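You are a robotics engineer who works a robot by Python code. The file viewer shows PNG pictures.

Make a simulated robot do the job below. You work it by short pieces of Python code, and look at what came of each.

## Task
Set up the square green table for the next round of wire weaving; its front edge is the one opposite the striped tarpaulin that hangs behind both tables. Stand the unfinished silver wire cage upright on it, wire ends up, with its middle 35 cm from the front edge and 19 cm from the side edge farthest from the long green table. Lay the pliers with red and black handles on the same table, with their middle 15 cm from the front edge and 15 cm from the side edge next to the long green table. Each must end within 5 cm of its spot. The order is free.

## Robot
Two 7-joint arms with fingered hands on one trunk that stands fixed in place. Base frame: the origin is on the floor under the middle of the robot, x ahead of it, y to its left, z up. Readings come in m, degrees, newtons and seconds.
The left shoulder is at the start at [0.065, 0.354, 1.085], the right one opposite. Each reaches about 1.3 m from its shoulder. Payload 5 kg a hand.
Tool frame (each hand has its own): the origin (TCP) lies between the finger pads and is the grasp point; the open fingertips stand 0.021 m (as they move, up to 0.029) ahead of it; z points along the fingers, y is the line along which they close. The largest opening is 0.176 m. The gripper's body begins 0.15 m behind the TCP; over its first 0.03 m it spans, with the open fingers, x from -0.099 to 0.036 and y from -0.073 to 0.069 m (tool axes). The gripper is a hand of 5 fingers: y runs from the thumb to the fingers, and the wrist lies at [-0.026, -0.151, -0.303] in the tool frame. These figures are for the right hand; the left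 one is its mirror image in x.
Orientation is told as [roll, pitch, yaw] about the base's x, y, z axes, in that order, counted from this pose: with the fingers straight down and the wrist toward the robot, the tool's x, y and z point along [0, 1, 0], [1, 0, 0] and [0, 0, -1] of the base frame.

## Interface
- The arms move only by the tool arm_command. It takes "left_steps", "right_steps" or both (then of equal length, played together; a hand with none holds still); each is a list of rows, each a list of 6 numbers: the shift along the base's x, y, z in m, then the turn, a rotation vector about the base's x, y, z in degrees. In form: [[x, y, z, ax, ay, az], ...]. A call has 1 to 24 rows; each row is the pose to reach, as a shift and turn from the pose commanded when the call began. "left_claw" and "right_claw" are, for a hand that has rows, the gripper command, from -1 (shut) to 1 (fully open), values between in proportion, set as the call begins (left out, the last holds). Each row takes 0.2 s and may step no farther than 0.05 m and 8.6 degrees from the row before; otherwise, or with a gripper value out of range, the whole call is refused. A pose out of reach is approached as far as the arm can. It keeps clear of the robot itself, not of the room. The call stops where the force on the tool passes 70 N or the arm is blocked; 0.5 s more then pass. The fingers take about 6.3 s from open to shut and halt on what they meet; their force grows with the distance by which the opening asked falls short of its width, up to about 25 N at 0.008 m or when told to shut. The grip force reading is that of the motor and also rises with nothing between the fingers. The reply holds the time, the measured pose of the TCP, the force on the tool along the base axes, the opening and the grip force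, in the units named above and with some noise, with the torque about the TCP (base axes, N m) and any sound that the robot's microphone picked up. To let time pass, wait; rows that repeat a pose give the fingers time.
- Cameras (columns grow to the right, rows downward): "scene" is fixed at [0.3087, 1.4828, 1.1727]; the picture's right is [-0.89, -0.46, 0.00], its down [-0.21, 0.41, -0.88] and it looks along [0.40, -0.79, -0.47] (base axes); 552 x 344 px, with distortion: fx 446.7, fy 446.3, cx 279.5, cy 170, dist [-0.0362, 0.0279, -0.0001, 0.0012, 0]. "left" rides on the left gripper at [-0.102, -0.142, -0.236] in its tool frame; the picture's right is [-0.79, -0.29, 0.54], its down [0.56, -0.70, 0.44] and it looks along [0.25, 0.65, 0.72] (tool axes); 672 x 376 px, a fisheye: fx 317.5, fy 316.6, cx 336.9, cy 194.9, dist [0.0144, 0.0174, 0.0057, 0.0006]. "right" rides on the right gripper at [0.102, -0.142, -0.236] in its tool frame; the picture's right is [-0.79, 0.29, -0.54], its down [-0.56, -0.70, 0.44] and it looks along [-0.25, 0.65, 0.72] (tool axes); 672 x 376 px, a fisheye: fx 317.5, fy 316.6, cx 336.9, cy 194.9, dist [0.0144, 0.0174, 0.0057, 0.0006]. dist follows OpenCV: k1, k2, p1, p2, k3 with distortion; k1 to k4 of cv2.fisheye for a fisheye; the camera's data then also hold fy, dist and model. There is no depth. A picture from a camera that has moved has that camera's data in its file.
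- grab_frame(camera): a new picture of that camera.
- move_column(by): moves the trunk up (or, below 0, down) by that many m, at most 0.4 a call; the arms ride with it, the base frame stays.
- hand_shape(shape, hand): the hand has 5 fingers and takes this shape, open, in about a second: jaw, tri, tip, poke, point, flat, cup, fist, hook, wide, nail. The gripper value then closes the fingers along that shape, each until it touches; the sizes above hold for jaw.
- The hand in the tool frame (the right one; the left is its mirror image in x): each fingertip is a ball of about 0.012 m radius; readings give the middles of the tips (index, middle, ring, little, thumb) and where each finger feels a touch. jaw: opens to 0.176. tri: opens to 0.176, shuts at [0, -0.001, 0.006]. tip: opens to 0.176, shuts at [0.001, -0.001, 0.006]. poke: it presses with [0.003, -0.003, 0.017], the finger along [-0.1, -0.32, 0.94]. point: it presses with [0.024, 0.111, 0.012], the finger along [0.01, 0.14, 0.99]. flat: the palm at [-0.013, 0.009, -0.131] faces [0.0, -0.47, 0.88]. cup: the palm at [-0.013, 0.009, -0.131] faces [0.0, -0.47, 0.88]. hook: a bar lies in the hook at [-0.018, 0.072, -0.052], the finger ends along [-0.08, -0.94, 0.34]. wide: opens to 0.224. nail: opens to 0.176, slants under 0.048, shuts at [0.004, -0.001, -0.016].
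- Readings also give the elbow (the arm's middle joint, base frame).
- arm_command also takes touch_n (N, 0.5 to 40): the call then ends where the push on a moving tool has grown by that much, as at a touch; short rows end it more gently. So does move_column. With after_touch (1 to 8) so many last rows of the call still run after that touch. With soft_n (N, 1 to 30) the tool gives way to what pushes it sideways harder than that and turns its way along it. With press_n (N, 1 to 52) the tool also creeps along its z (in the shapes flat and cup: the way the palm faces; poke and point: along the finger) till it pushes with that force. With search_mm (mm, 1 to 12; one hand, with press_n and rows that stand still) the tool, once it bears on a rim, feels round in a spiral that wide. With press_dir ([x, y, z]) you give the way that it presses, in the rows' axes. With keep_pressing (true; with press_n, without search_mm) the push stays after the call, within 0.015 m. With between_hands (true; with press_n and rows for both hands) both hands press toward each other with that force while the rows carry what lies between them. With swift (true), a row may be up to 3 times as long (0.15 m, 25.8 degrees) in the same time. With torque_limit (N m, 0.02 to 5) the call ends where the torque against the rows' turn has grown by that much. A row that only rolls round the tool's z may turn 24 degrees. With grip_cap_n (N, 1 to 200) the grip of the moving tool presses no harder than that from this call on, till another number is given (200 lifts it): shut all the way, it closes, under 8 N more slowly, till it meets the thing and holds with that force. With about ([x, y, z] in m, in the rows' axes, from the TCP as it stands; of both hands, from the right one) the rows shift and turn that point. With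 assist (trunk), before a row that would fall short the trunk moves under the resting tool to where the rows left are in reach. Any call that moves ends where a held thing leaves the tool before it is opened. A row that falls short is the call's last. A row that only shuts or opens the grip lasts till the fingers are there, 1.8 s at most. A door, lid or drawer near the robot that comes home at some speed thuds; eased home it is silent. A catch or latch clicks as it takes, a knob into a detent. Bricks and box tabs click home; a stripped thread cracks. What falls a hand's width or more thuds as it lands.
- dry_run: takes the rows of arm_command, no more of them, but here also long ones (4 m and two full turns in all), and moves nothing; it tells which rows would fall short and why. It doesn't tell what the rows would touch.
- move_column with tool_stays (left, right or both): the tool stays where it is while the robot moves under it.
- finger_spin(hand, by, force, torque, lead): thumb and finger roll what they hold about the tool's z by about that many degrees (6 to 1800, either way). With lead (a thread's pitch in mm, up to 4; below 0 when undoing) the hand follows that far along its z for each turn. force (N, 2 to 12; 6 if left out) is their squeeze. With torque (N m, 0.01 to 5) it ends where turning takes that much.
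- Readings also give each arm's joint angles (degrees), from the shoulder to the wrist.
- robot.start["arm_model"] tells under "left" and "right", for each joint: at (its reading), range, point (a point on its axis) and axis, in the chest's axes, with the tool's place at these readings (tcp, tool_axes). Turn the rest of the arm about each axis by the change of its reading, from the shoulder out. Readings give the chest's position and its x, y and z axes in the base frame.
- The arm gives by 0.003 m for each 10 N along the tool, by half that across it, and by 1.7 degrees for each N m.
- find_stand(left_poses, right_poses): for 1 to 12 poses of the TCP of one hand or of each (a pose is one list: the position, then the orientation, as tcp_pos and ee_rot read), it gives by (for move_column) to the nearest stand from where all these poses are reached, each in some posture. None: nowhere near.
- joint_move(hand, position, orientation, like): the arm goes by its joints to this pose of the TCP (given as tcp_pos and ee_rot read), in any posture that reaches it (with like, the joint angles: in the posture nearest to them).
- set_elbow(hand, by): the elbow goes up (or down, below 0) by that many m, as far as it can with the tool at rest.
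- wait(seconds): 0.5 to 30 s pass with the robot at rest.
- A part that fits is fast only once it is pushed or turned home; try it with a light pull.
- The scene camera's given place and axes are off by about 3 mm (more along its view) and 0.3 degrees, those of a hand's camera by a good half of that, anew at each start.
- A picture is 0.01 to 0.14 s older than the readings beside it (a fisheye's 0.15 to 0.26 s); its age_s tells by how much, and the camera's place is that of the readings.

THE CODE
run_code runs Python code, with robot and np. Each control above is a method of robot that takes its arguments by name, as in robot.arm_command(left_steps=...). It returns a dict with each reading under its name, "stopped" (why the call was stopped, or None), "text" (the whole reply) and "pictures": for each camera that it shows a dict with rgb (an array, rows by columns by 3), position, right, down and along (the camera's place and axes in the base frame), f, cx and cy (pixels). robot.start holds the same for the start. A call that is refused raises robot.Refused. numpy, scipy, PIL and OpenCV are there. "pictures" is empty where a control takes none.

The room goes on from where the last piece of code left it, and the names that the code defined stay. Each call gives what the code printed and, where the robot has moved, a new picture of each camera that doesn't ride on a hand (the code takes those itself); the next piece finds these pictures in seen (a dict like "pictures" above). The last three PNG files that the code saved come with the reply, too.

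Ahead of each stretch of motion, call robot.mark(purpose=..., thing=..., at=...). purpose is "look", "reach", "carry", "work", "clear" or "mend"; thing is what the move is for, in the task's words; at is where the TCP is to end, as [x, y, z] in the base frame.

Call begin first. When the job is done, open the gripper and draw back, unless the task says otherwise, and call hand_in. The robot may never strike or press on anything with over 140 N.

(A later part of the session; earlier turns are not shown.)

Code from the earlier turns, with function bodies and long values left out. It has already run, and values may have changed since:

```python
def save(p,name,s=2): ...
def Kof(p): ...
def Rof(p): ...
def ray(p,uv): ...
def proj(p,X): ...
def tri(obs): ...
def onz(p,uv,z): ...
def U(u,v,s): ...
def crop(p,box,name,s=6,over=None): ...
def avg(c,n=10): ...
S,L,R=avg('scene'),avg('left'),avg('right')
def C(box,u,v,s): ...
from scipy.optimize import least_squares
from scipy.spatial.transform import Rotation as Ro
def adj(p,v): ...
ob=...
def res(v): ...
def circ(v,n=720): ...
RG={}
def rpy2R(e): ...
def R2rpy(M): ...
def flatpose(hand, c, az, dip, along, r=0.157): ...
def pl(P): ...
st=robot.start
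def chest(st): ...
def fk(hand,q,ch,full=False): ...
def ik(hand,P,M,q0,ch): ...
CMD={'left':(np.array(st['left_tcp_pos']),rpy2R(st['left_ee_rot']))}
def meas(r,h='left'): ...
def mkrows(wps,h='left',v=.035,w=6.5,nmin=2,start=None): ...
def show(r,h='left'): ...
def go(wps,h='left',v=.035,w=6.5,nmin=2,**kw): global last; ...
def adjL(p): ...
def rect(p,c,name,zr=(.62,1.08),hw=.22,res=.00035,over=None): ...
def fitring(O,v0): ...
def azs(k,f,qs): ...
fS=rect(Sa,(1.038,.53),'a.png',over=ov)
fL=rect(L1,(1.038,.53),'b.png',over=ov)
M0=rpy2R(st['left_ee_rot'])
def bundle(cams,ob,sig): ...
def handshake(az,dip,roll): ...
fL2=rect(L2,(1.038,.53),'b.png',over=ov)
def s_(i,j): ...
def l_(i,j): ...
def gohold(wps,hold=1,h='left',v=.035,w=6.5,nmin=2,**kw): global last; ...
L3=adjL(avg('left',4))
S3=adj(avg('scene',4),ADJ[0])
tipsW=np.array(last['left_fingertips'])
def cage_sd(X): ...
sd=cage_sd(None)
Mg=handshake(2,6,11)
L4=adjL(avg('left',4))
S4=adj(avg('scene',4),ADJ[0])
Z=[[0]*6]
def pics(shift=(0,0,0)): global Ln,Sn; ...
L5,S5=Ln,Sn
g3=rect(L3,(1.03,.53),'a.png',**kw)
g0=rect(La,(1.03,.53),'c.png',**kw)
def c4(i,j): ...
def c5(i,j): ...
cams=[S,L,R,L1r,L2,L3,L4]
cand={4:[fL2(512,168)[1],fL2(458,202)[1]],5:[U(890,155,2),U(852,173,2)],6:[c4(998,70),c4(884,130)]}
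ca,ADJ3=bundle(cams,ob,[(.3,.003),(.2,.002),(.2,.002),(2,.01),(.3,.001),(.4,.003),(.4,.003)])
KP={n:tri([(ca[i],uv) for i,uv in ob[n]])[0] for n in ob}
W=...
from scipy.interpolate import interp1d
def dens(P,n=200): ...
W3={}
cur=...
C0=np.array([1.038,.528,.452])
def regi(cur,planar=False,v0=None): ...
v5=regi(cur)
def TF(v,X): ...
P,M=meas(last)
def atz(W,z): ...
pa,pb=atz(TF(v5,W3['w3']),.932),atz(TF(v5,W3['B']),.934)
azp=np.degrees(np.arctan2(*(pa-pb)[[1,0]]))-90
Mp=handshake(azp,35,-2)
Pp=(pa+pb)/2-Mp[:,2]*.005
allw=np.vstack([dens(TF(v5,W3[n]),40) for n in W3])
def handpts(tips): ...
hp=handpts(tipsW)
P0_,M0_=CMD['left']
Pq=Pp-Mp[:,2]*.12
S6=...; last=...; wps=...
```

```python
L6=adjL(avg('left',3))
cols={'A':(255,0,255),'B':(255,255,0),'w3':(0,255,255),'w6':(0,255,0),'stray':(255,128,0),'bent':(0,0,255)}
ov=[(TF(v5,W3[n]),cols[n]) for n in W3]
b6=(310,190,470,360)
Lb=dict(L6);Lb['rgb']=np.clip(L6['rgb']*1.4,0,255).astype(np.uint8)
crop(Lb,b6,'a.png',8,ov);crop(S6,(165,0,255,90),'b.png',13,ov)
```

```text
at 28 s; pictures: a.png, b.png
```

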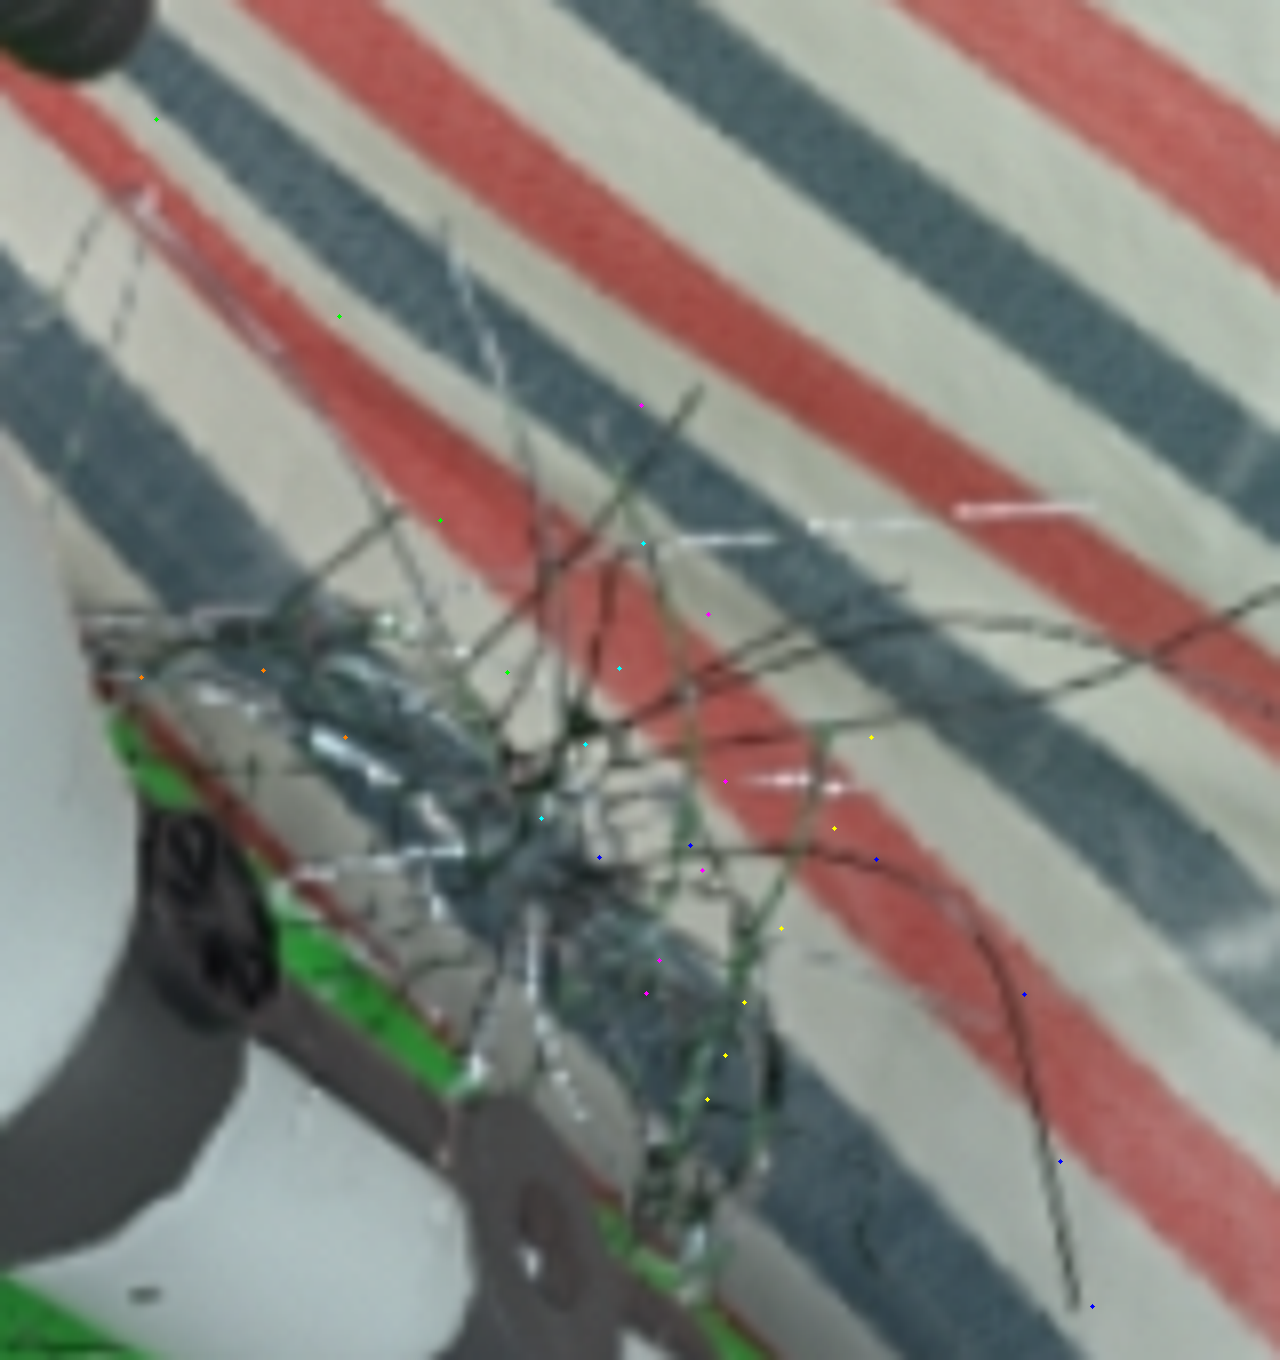

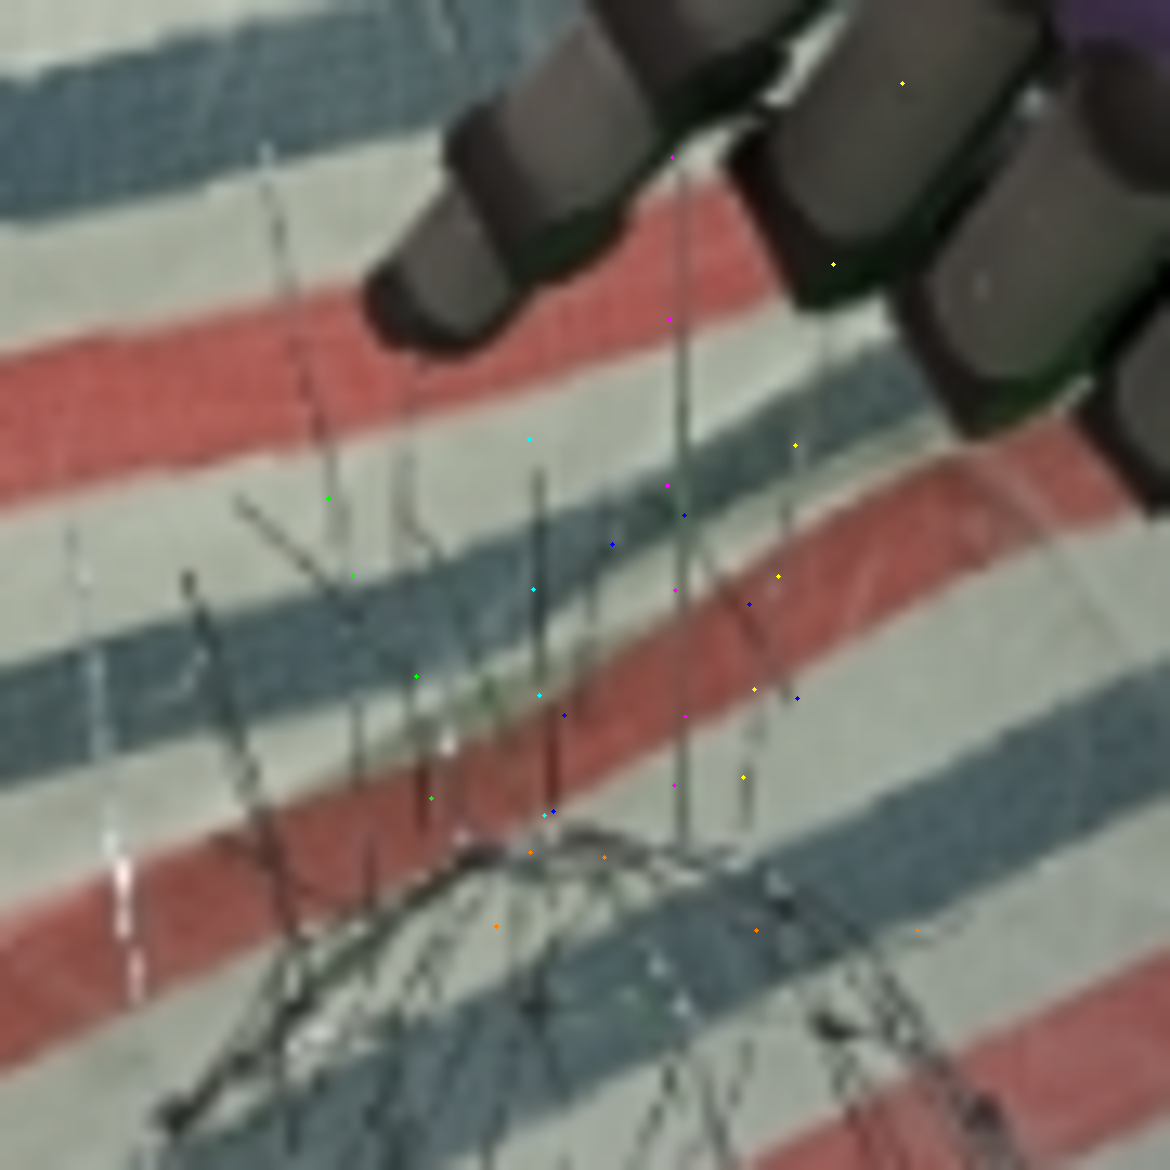

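```python
def c6(i,j): return C(b6,i,j,8)
def s6(i,j): return C((165,0),i,j,13)
cur={'A':[(L6,c6(597,415))],'B':[(L6,c6(825,735))],'w3':[(L6,c6(617,550)),(S6,s6(538,465))],'w7':[(L6,c6(445,228)),(S6,s6(236,495))],'bent':[(L6,c6(1075,1308)),(S6,s6(793,700))],'w4':[(L6,c4(1038,762)),(S6,s6(266,150))],'w5':[(L6,c6(402,510))],'Stip':[(L6,c4(1156,695))],'base':[(S6,C((130,0),440,990,5))]}
v6=regi(cur,True);v6b=regi(cur)
Wn={'w3':([(615,555),(600,650),(580,720),(550,780)],[(538,465),(540,600),(545,700),(555,810)]),
'A':([(597,415),(625,490),(665,590),(690,700),(688,800),(668,900)],[(680,160),(683,400),(682,600),(682,840)]),
'B':([(825,735),(805,840),(760,915),(735,980),(705,1060),(680,1140)],[(828,320),(800,470),(785,550),(755,730),(745,820)])}
WN={}
for n,(a,b) in Wn.items():
    cur_=dens([c6(*q) for q in a],400);out=[]
    for q in b:
        o,d=ray(S6,s6(*q));X=o+np.arange(1.1,1.4,.0005)[:,None]*d
        cst=np.min(np.linalg.norm(proj(L6,X)[:,None]-cur_[None],axis=2),1);j=cst.argmin();out.append(np.r_[X[j],cst[j]])
    WN[n]=np.array(out)[:,:3];print(n);print(np.array(out));print('at',atz(WN[n],.932),atz(TF(v6,W3[n]),.932),atz(TF(v6b,W3[n]),.932))
# w6 tip from this view and L4 (carried into the present cage pose)
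Q=Ro.from_rotvec(v6[:3]).as_matrix()
def camTF(p,v):
    q=dict(p);Q=Ro.from_rotvec(v[:3]).as_matrix()
    for k in ['right','down','along']: q[k]=Q@p[k]
    q['position']=TF(v,p['position']);return q
L4t=camTF(ca[6],v6);cur_=dens([c6(*q) for q in [(100,170),(280,355),(380,490),(440,620),(490,730)]],400);out=[]
for q in W['w6'][6]:
    o,d=ray(L4t,q);X=o+np.arange(.15,.5,.0005)[:,None]*d
    cst=np.min(np.linalg.norm(proj(L6,X)[:,None]-cur_[None],axis=2),1);j=cst.argmin();out.append(np.r_[X[j],cst[j]])
WN['w6']=np.array(out)[:,:3];print(np.array(out))
```

```text
[ 0.0001 -0.0001 11.4421] [-0.0024 -0.0062 -0.    ] [ 0.4  0.7  0.4 -3.  -0.3  0.1  0.9 -1.8 -0.4 -2.9 -0.4  0.6  1.1  0.6
  1.2 -0.3  0.8  0.5  1.2  0.1 -0.5  0.2 -0.8 -3.1 -0.1 -0.2  0.  -0.
 -0.1]
[ 0.3483 -0.341  11.5266] [ 0.0011 -0.0031 -0.0014] [ 0.5  1.9  0.2 -1.6 -0.2  0.6  0.7 -1.3 -0.2 -2.6 -0.6  0.9  0.6  0.3
  0.7  0.4  0.5  0.9  1.1  0.5 -0.3  0.1 -1.  -2.  -1.6  0.3  0.  -0.
 -0. ]
w3
[[1.0209 0.5361 0.9484 0.1091]
 [1.0286 0.5286 0.9199 0.0052]
 [1.0323 0.5244 0.8986 0.1427]
 [1.0343 0.5212 0.8752 5.5249]]
at [1.0253 0.5318 0.932 ] [1.0226 0.5303 0.932 ] [1.0232 0.5305 0.932 ]
A
[[ 0.9791  0.5409  1.0092  2.4248]
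 [ 1.004   0.5096  0.9579  0.1178]
 [ 1.0182  0.4945  0.9144  0.0614]
 [ 1.0286  0.4854  0.8615 16.9446]]
at [1.0125 0.5006 0.932 ] [1.0122 0.4979 0.932 ] [1.0128 0.4983 0.932 ]
B
[[0.9876 0.4814 0.9703 0.0737]
 [0.999  0.4775 0.9392 0.1844]
 [1.0058 0.4745 0.9219 0.14  ]
 [1.0216 0.4664 0.8814 0.0679]
 [1.029  0.4614 0.8603 0.0504]]
at [1.0018 0.4762 0.932 ] [0.9989 0.4746 0.932 ] [0.9993 0.4748 0.932 ]
[[0.9844 0.6216 0.9582 0.0991]
 [1.0061 0.5863 0.9367 0.0537]
 [1.0208 0.5615 0.9118 0.0545]
 [1.0353 0.5372 0.8821 0.1431]]
at 28 s; pictures: none, as the robot has not moved
```

```python
pa=(atz(WN['w3'],.932)*2+atz(TF(v6,W3['w3']),.932))/3;pb=(atz(WN['B'],.932)*2+atz(TF(v6,W3['B']),.932))/3
azp=np.degrees(np.arctan2(*(pa-pb)[[1,0]]))-90;print(pa,pb,azp,np.linalg.norm(pa-pb))
WW={'w6':WN['w6'],'w6old':TF(v6,W3['w6']),'A':TF(v6,W3['A']),'B':TF(v6,W3['B']),'w3':WN['w3'],'stray':TF(v6,W3['stray']),'bent':TF(v6,W3['bent'])}
def tiphand(op):
    y=op/2+.012
    idx=dens([(-.018,.055,-.148),(-.009,(y+.055)/2+.018,-.075),(0,y,.006)],30)
    th=dens([(-.01,-.055,-.16),(-.003,-(y+.055)/2-.012,-.06),(0,-y,.005)],30)
    cu=np.vstack([dens([(x,.055,-.145),(x,.045,-.078),(x,.0,-.07)],12) for x in (.018,.046,.07)])
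    return np.vstack([idx,th,cu]),np.r_[np.linspace(.016,.012,30),np.linspace(.025,.012,30),np.full(36,.017)]
for dip in (35,42,50):
  for op in (.075,):
    Mm=handshake(azp,dip,0);Pm=(pa+pb)/2-Mm[:,2]*.004;hp,hr=tiphand(op)
    for back in (.08,.06,.04,.02,0):
        X=Pm-Mm[:,2]*back+hp@Mm.T
        print(dip,op,back,{n:float(round((np.linalg.norm(X[:,None]-dens(w,50)[None],axis=2)-hr[:,None]).min(),3)) for n,w in WW.items()})
    print((WN['w6']-Pm)@Mm, (WW['A'][:3]-Pm)@Mm,(WW['B'][:3]-Pm)@Mm)
    print(robot.dry_run(left_steps=mkrows([(Pm,Mm),(Pm+[0,0,.03],Mm),(Pm+[-.01,.12,.03],Mm)]))['text'].split('\n')[0])
```

```text
[1.0244 0.5313 0.932 ] [1.0008 0.4757 0.932 ] -23.008003866530032 0.06037867364460993
35 0.075 0.08 {'w6': 0.034, 'w6old': 0.046, 'A': 0.035, 'B': 0.03, 'w3': 0.055, 'stray': 0.081, 'bent': 0.112}
35 0.075 0.06 {'w6': 0.025, 'w6old': 0.036, 'A': 0.036, 'B': 0.022, 'w3': 0.036, 'stray': 0.07, 'bent': 0.093}
35 0.075 0.04 {'w6': 0.018, 'w6old': 0.027, 'A': 0.038, 'B': 0.015, 'w3': 0.019, 'stray': 0.054, 'bent': 0.075}
35 0.075 0.02 {'w6': 0.013, 'w6old': 0.019, 'A': 0.036, 'B': 0.008, 'w3': 0.008, 'stray': 0.04, 'bent': 0.057}
35 0.075 0 {'w6': 0.011, 'w6old': 0.015, 'A': 0.031, 'B': 0.006, 'w3': 0.007, 'stray': 0.03, 'bent': 0.04}
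[[ 0.02    0.0977 -0.0701]
 [ 0.0182  0.0736 -0.0302]
 [ 0.0252  0.0566  0.0032]
 [ 0.0364  0.0399  0.0389]] [[-0.0351  0.0177 -0.0785]
 [-0.0222  0.0053 -0.0378]
 [-0.0049 -0.004   0.0002]] [[-0.0443 -0.0377 -0.0797]
 [-0.0272 -0.0331 -0.0416]
 [-0.0059 -0.0317 -0.0072]]
every row is in reach
42 0.075 0.08 {'w6': 0.038, 'w6old': 0.049, 'A': 0.029, 'B': 0.021, 'w3': 0.054, 'stray': 0.089, 'bent': 0.111}
42 0.075 0.06 {'w6': 0.029, 'w6old': 0.039, 'A': 0.032, 'B': 0.017, 'w3': 0.035, 'stray': 0.076, 'bent': 0.092}
42 0.075 0.04 {'w6': 0.021, 'w6old': 0.029, 'A': 0.034, 'B': 0.012, 'w3': 0.018, 'stray': 0.065, 'bent': 0.074}
42 0.075 0.02 {'w6': 0.016, 'w6old': 0.021, 'A': 0.027, 'B': 0.007, 'w3': 0.007, 'stray': 0.054, 'bent': 0.056}
42 0.075 0 {'w6': 0.014, 'w6old': 0.016, 'A': 0.023, 'B': 0.006, 'w3': 0.007, 'stray': 0.041, 'bent': 0.04}
[[ 0.0288  0.0977 -0.0672]
 [ 0.0222  0.0736 -0.0277]
 [ 0.0251  0.0566  0.0063]
 [ 0.0319  0.0399  0.043 ]] [[-0.0248  0.0177 -0.0822]
 [-0.0169  0.0053 -0.0402]
 [-0.0044 -0.004  -0.0004]] [[-0.0338 -0.0377 -0.0844]
 [-0.0214 -0.0331 -0.0446]
 [-0.0045 -0.0317 -0.0078]]
every row is in reach
50 0.075 0.08 {'w6': 0.044, 'w6old': 0.053, 'A': 0.024, 'B': 0.012, 'w3': 0.053, 'stray': 0.096, 'bent': 0.109}
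50 0.075 0.06 {'w6': 0.034, 'w6old': 0.042, 'A': 0.029, 'B': 0.011, 'w3': 0.034, 'stray': 0.082, 'bent': 0.09}
50 0.075 0.04 {'w6': 0.025, 'w6old': 0.032, 'A': 0.022, 'B': 0.008, 'w3': 0.016, 'stray': 0.07, 'bent': 0.072}
50 0.075 0.02 {'w6': 0.018, 'w6old': 0.022, 'A': 0.014, 'B': 0.006, 'w3': 0.006, 'stray': 0.059, 'bent': 0.055}
50 0.075 0 {'w6': 0.014, 'w6old': 0.016, 'A': 0.013, 'B': 0.006, 'w3': 0.007, 'stray': 0.051, 'bent': 0.041}
[[ 0.0385  0.0977 -0.0625]
 [ 0.0264  0.0736 -0.0243]
 [ 0.0246  0.0566  0.0097]
 [ 0.0262  0.0399  0.0471]] [[-0.0126  0.0177 -0.0848]
 [-0.0106  0.0053 -0.0421]
 [-0.0037 -0.004  -0.0009]] [[-0.0211 -0.0377 -0.0883]
 [-0.0145 -0.0331 -0.0471]
 [-0.0028 -0.0317 -0.0083]]
every row is in reach
at 31 s; pictures: scene
```

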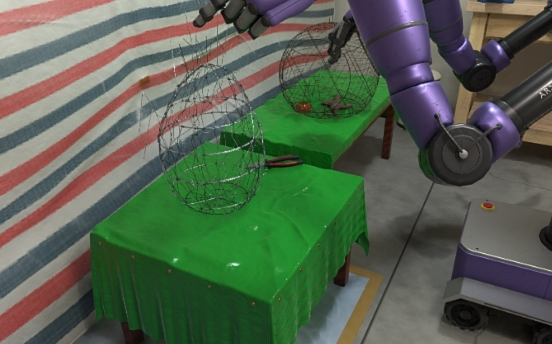

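```python
Mp=handshake(azp,36,-1);Pp=(pa+pb)/2-Mp[:,2]*.004
def rows_to(P,M,fr,h='left'):
    P0,M0=CMD[h];rv=Ro.from_matrix(M@M0.T).as_rotvec(degrees=True)
    return [[float(x) for x in np.r_[(P-P0)*f,rv*f]] for f in fr]
Pa=Pp-Mp[:,2]*.045
last=robot.arm_command(left_steps=rows_to(Pa,Mp,(np.arange(1,20)/19)**1.8),left_claw=2*.078/.176-1);CMD['left']=(Pa,Mp);show(last)
if last['stopped'] is None and .072<last['left_width']<.086:
    r=gohold([(Pp,Mp)],v=.01,hold=1)
L7=adjL(avg('left',1));S7=adj(avg('scene',2),ADJ3[0])
P,M=meas(last);tp=P+np.array(last['left_fingertips'])[[0,4]]@M.T;print(tp,pa,pb)
ov=[(WN[n],cols[n]) for n in WN]+[(tp,(255,0,0))]
crop(L7,(280,130,520,376),'a.png',5,ov);crop(S7,(165,0,255,90),'b.png',13,ov)
```

```text
t: 38.3
left_tcp_pos: [0.9731, 0.5183, 0.9608]
left_ee_rot: [-54.0, 0.6, 67.6]
left_contact_force: [-0.4, 0.6, 1.4]
left_moment: [-0.03, 0.03, -0.05]
left_width: 0.0772
left_grip_force: 0.0
left_shape: tip
left_fingertips: [[0.0001, 0.0507, 0.0068], [0.0147, -0.0067, -0.0824], [0.0434, -0.0131, -0.0972], [0.0633, -0.0141, -0.1079], [0.0002, -0.0529, 0.0049]]
left_joint angles: [51.9, 31.3, -9.6, 110.3, 8.7, -89.9, 96.2]
left_elbow: [0.3775, 0.6071, 0.7875]
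left joints allow a turn about the tool's z of: [80.0, -40.0]
trunk travel left (down, up): [-0.246, 0.555]
chest position: [0.0609, 0.0006, 1.0861]
chest axes: [[0.9809, 0.0, -0.1943], [0.0, 1.0, -0.0002], [0.1943, 0.0002, 0.9809]]
stopped None
t: 39.8
left_tcp_pos: [1.0067, 0.5035, 0.9355]
left_ee_rot: [-54.0, 0.6, 67.5]
left_contact_force: [-1.1, -0.4, 0.4]
left_moment: [-0.01, -0.05, 0.04]
left_width: 0.0772
left_grip_force: 0.0
left_shape: tip
left_fingertips: [[0.0001, 0.0507, 0.0068], [0.0147, -0.0067, -0.0824], [0.0434, -0.0131, -0.0972], [0.0633, -0.0141, -0.1079], [0.0002, -0.0529, 0.0049]]
left_joint angles: [52.6, 29.4, -12.2, 105.7, 6.3, -86.1, 97.2]
left_elbow: [0.3851, 0.5957, 0.7845]
left joints allow a turn about the tool's z of: [90.0, -50.0]
trunk travel left (down, up): [-0.246, 0.555]
chest position: [0.0614, 0.0007, 1.0865]
chest axes: [[0.9807, 0.0, -0.1953], [0.0, 1.0, 0.0], [0.1953, 0.0, 0.9807]]
stopped None
[[1.0311 0.5482 0.9309]
 [0.99   0.4531 0.933 ]] [1.0244 0.5313 0.932 ] [1.0008 0.4757 0.932 ]
at 40 s; pictures: scene, a.png, b.png
```

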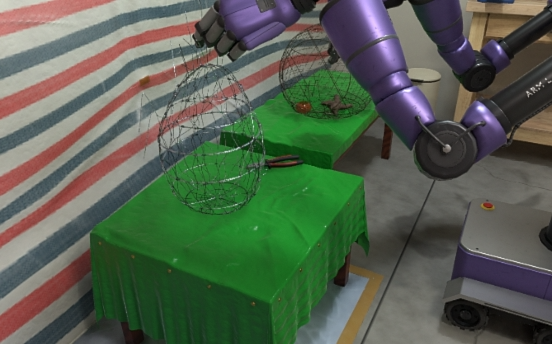

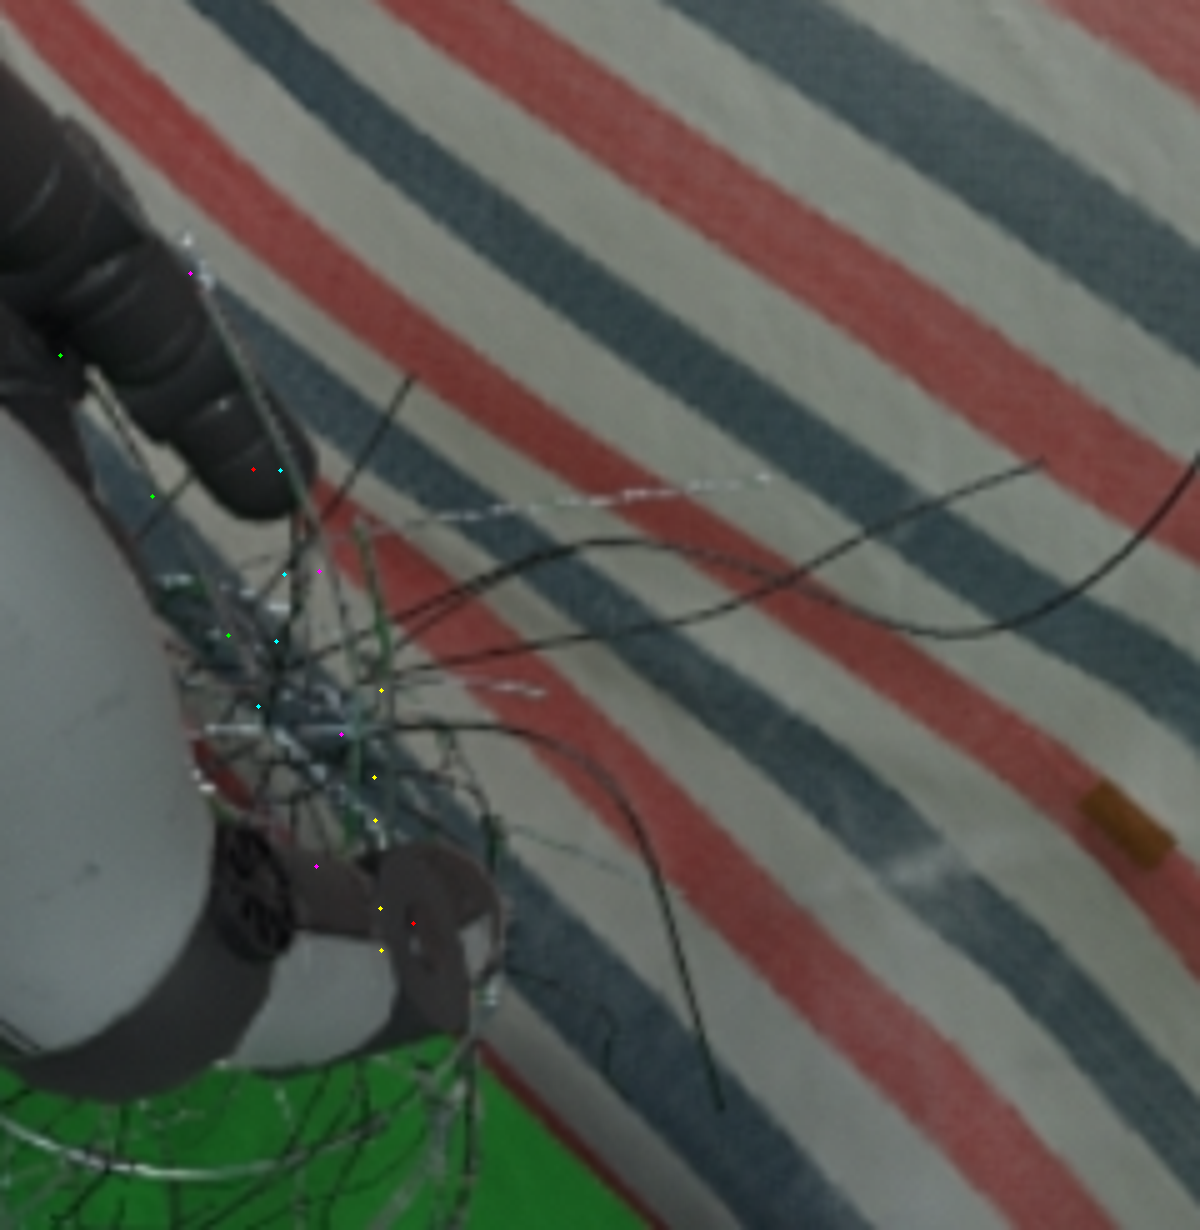

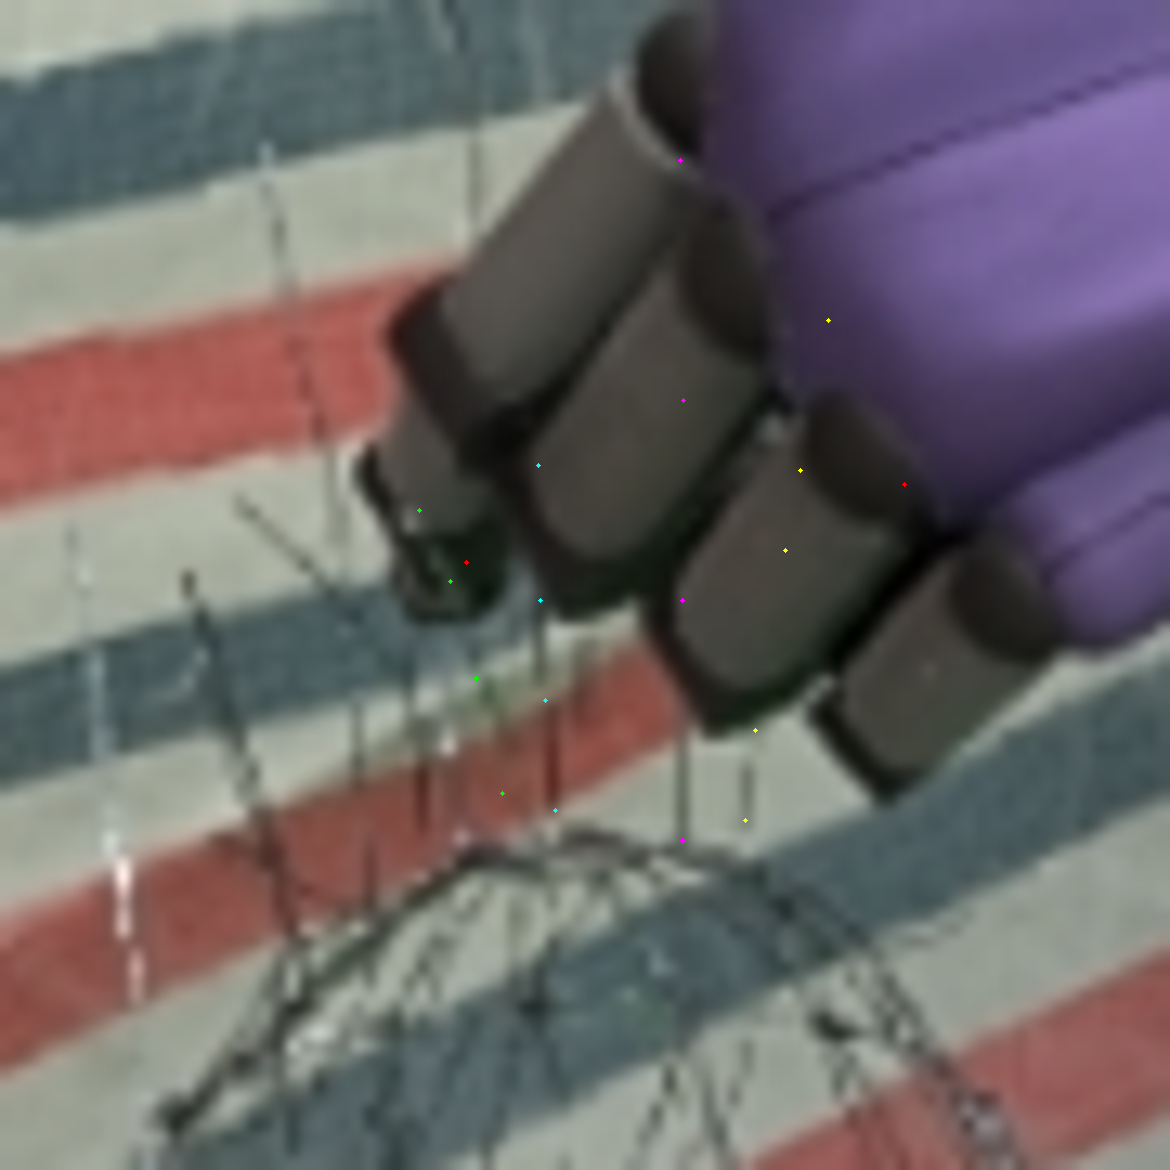

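```python
L8=adjL(avg('left',2));print(L8['position']-L7['position'],np.abs(L8['rgb'].astype(float)-L7['rgb']).mean())
def toolpose(p):
    # tool pose that belongs to a (corrected) hand picture
    La0=adjL(L);Ct=M0.T@Rof(La0);c=M0.T@(La0['position']-st['left_tcp_pos']);M=Rof(p)@Ct.T;return p['position']-M@c,M
P,M=toolpose(L8);print(P,CMD['left'][0],meas(last)[0])
tp=P+np.array(last['left_fingertips'])[[0,4]]@M.T
ov=[(WN[n],cols[n]) for n in WN]+[(tp,(255,0,0))]+[(P+np.array([[0,y,.006] for y in(-.031,.029)])@M.T,(255,255,255))]
Lb=dict(L8);Lb['rgb']=(255*(L8['rgb']/255)**.65).astype(np.uint8)
b8=(300,200,400,340)
crop(Lb,b8,'a.png',10,ov)
```

```text
[0. 0. 0.] 0.8497182117527862
[1.0088 0.5033 0.9355] [1.0097 0.5047 0.9344] [1.0067 0.5035 0.9355]
at 40 s; pictures: a.png
```

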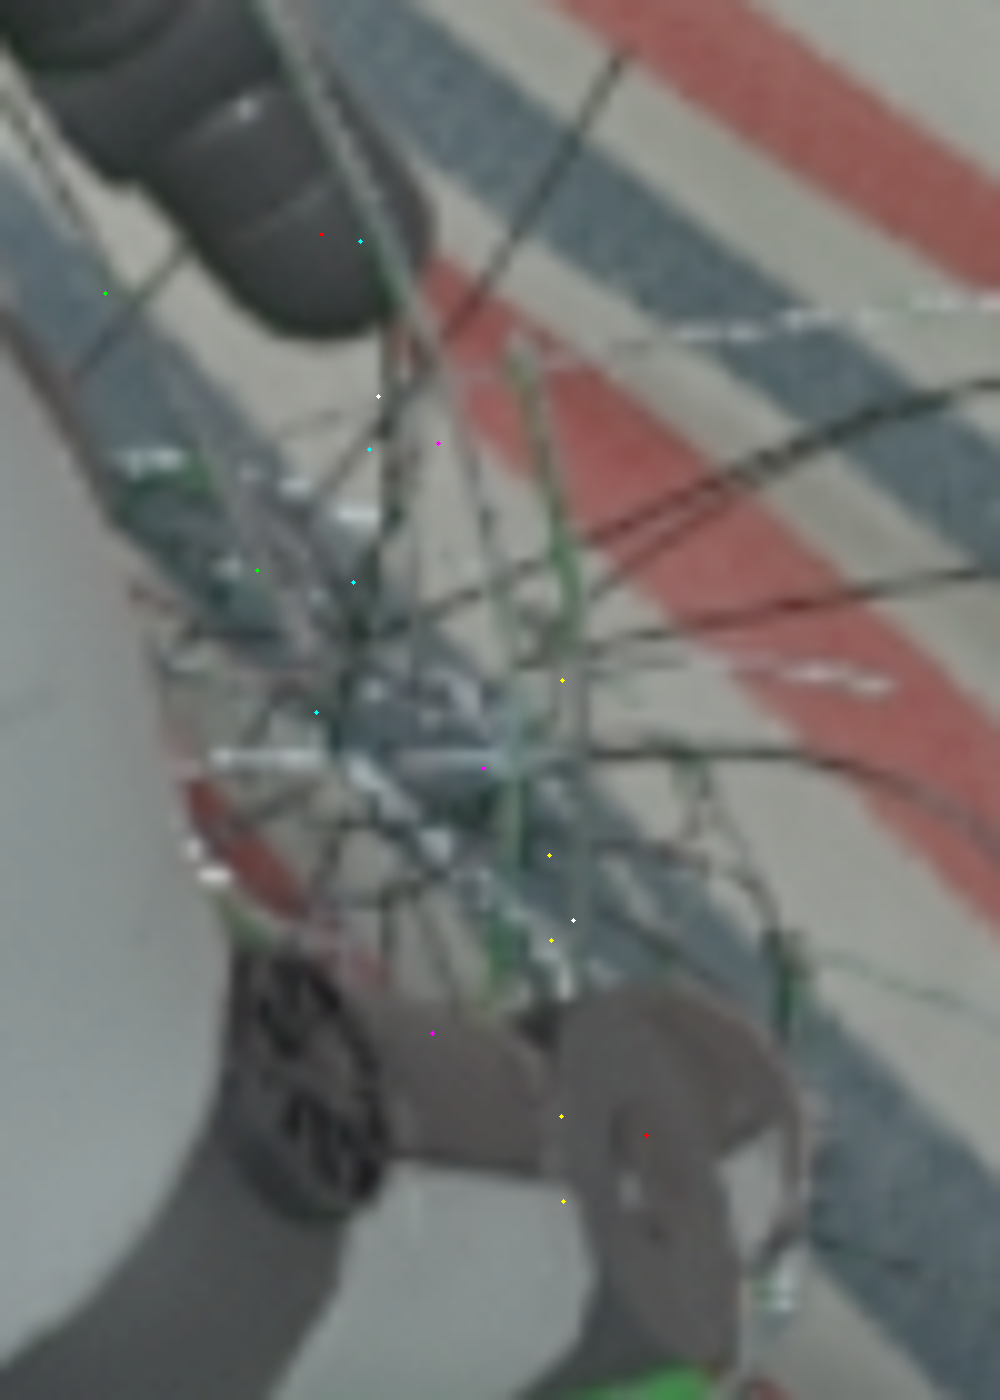

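```python
hd=np.array([np.cos(np.radians(azp)),np.sin(np.radians(azp)),0])
dl=hd*.002+Mp[:,1]*.0012;Pp2=CMD['left'][0]+dl
row=[float(x) for x in np.r_[dl,0,0,0]]
last=robot.arm_command(left_steps=[row]*9,left_claw=-.6,grip_cap_n=20);CMD['left']=(Pp2,Mp);show(last)
L9=adjL(avg('left',1));S9=adj(avg('scene',2),ADJ3[0])
P,M=toolpose(L9);tp=P+np.array(last['left_fingertips'])[[0,4]]@M.T
ov=[(WN[n],cols[n]) for n in WN]+[(tp,(255,0,0))]
Lb=dict(L9);Lb['rgb']=(255*(L9['rgb']/255)**.7).astype(np.uint8)
crop(Lb,(280,130,520,376),'a.png',5,ov);crop(S9,(130,0,370,230),'b.png',5,[(TF(v6,circ(RG[k],40)),(255,255,0)) for k in (0,2,3)])
```

```text
t: 42.1
left_tcp_pos: [1.0105, 0.5046, 0.9355]
left_ee_rot: [-54.0, 0.6, 67.5]
left_contact_force: [0.6, 0.2, -0.7]
left_mean force: [0.93, 0.16, 0.47]
left_moment: [0.0, -0.04, -0.04]
left_width: 0.0334
left_grip_force: 0.0
left_shape: tip
left_fingertips: [[-0.001, 0.032, 0.0067], [0.0147, -0.0063, -0.0888], [0.0445, -0.0113, -0.1024], [0.0644, -0.0128, -0.1138], [0.0003, -0.0312, 0.0065]]
left_touch: [[0.0057, 0.025, 0.0011], -, -, -, -]
left_joint angles: [52.8, 29.3, -12.2, 105.4, 6.3, -85.8, 97.2]
left_elbow: [0.3915, 0.5919, 0.7877]
left joints allow a turn about the tool's z of: [90.0, -90.0]
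trunk travel left (down, up): [-0.245, 0.556]
chest position: [0.0614, 0.0007, 1.0865]
chest axes: [[0.9807, 0.0, -0.1953], [0.0, 1.0, -0.0001], [0.1953, 0.0001, 0.9807]]
stopped in row 9 (left hand): the held thing left the tool; the commanded pose is now the measured one
stopped stopped in row 9 (left hand): the held thing left the tool; the commanded pose is now the measured one
at 42 s; pictures: scene, a.png, b.png
```

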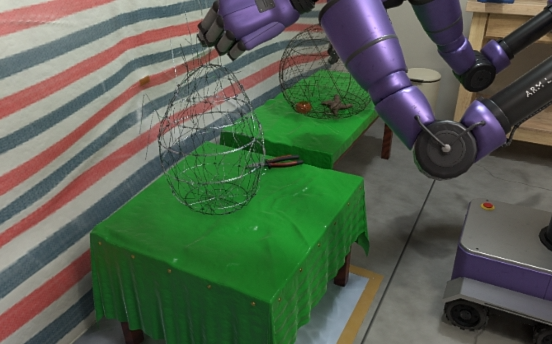

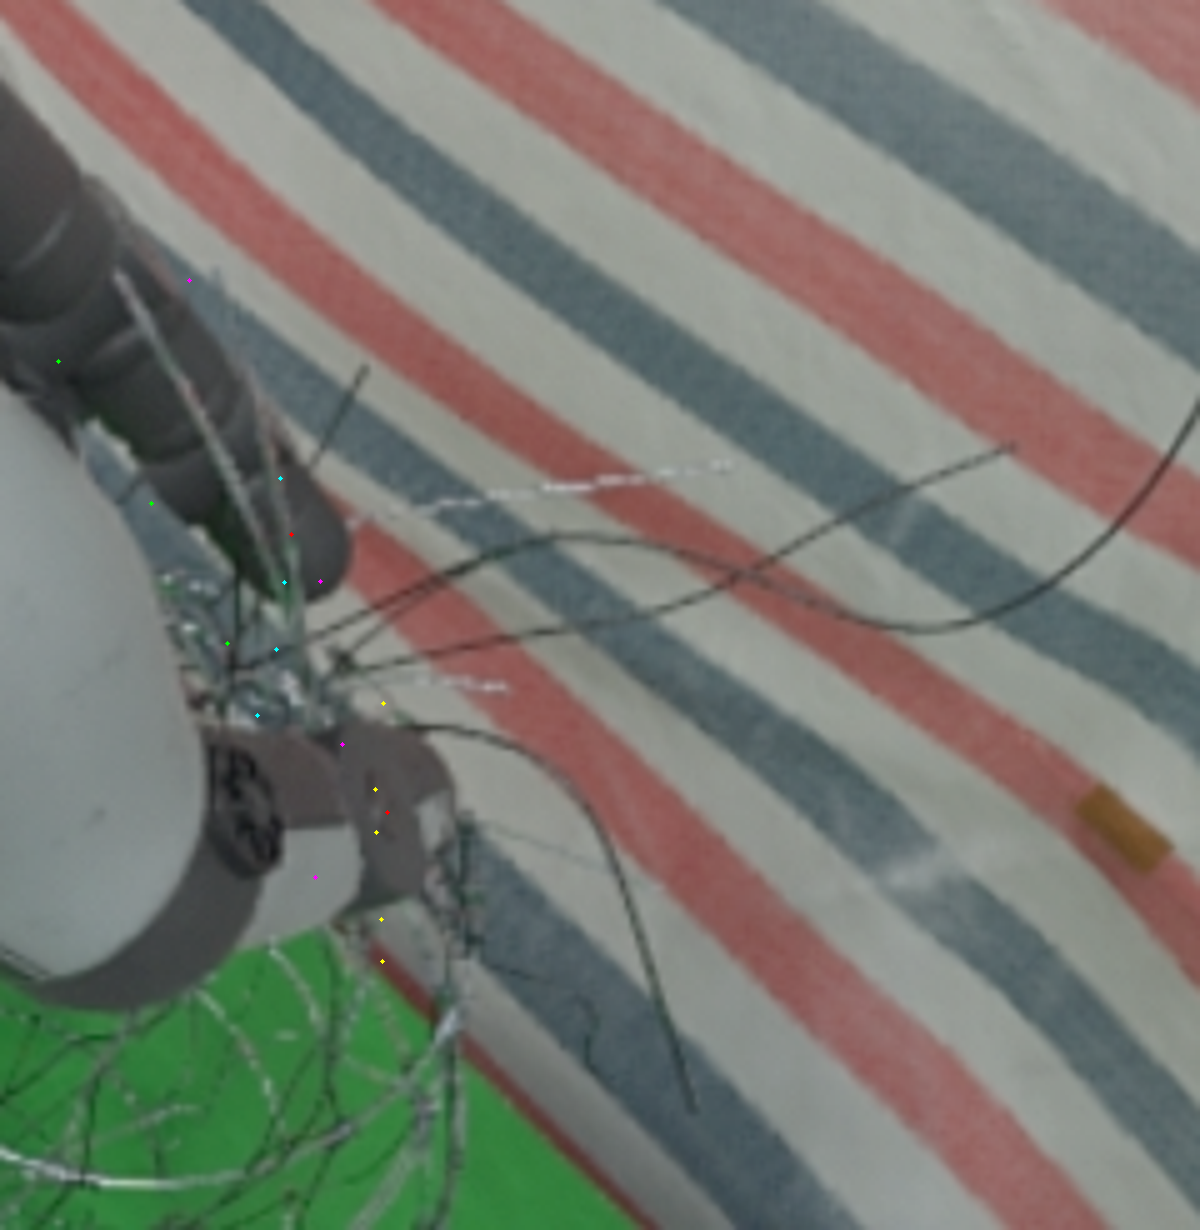

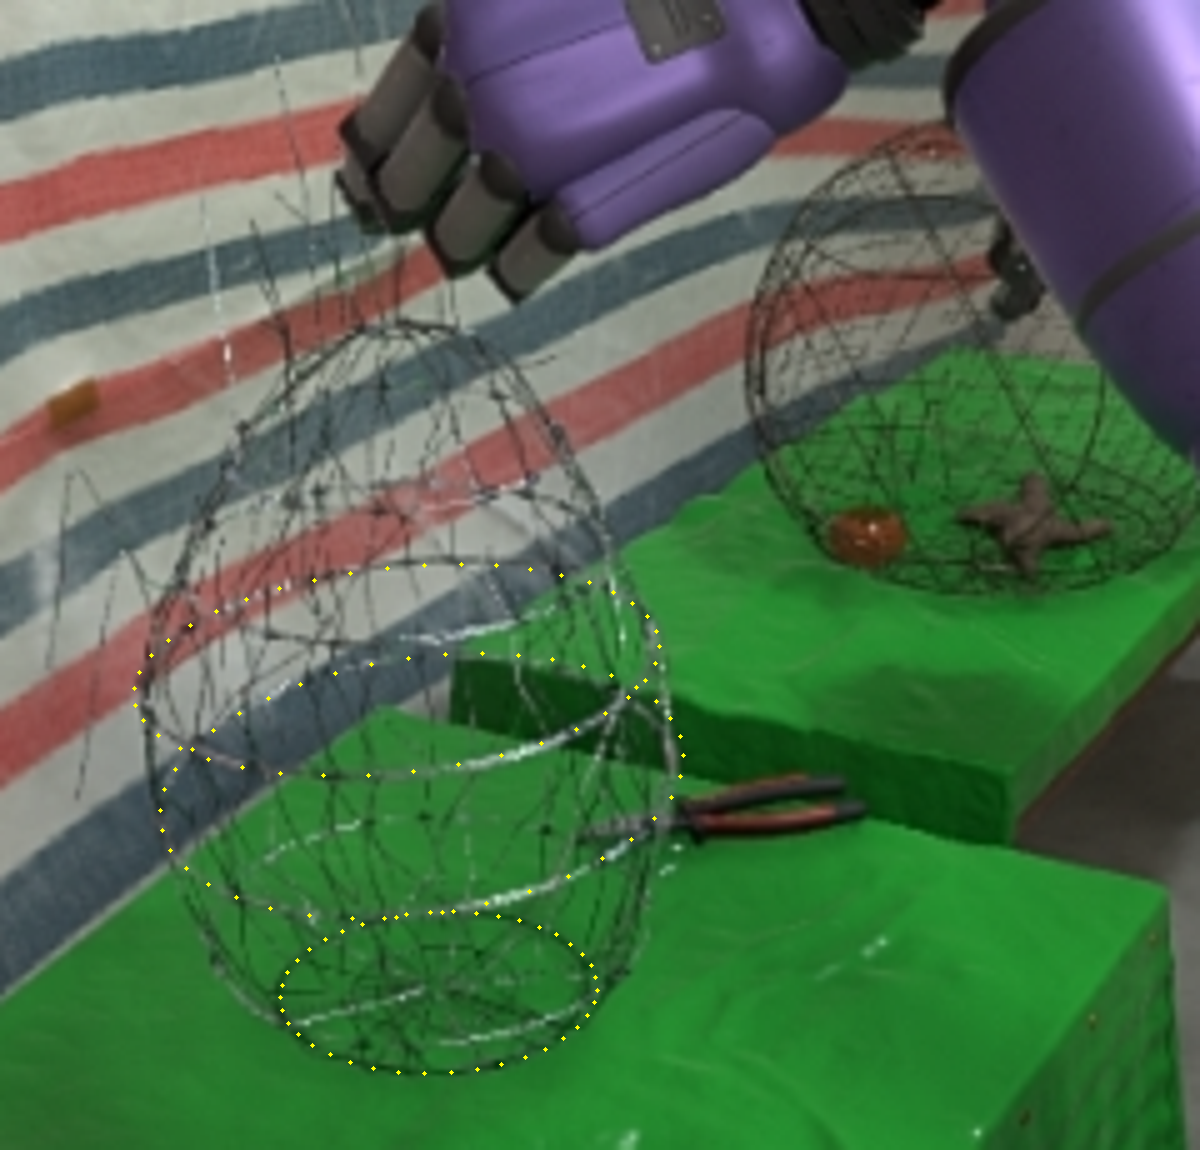

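```python
CMD['left']=meas(last)
def camTool(p,P,M):
    q=dict(p)
    for k in ['right','down','along']: q[k]=M.T@p[k]
    q['position']=M.T@(p['position']-P);return q
T3,T4,T7=[camTool(s,*toolpose(l)) for s,l in [(S3,L3),(S4,L4),(S7,L7)]]
MCP=[]
for a,b,c in zip([(660,245),(685,352),(725,460),(768,538)],[(545,402),(546,482),(560,555),(580,607)],[(672,75),(725,270),(860,462),(1008,597)]):
    X,e=tri([(T3,C((170,20),*a,7)),(T4,C((130,0),*b,5)),(T7,s6(*c))]);print(X,e);MCP.append(X)
MCP=np.array(MCP)
for n in ['Aend','Bend','bent','Rend','We']: print(n,TF(v6,KP[n]))
strayA=TF(v6,[[0.938,0.4272,0.6821],[.955,.385,.63],[0.9602,0.373,0.5904],[0.9492,0.3807,0.5096],KP['Aend']]);print(strayA)
print('E',TF(v6,[1.1283,0.3713,0.7162]))
R2=adj(avg('right',2),ADJ3[2])
crop(R2,(0,0,300,230),'a.png',5,[(TF(v6,circ(RG[k],40)),(255,255,0)) for k in (1,2)]+[(strayA,(255,0,255))])
```

```text
[-0.021   0.0616 -0.1441] [1.0, 0.4, 1.2]
[ 0.017   0.0692 -0.147 ] [1.1, 0.3, 1.3]
[ 0.055   0.0578 -0.1463] [0.9, 0.5, 1.3]
[ 0.0842  0.0398 -0.1465] [0.8, 0.5, 1.3]
Aend [0.9414 0.3662 0.5015]
Bend [0.9331 0.3917 0.5009]
bent [1.0631 0.3852 0.8677]
Rend [1.1378 0.4309 0.8243]
We [0.9154 0.5598 0.8712]
[[0.9576 0.4032 0.6821]
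 [0.9826 0.3652 0.63  ]
 [0.9901 0.3545 0.5904]
 [0.9778 0.3598 0.5096]
 [0.9414 0.3662 0.5015]]
E [1.1552 0.3862 0.7162]
at 42 s; pictures: a.png
```

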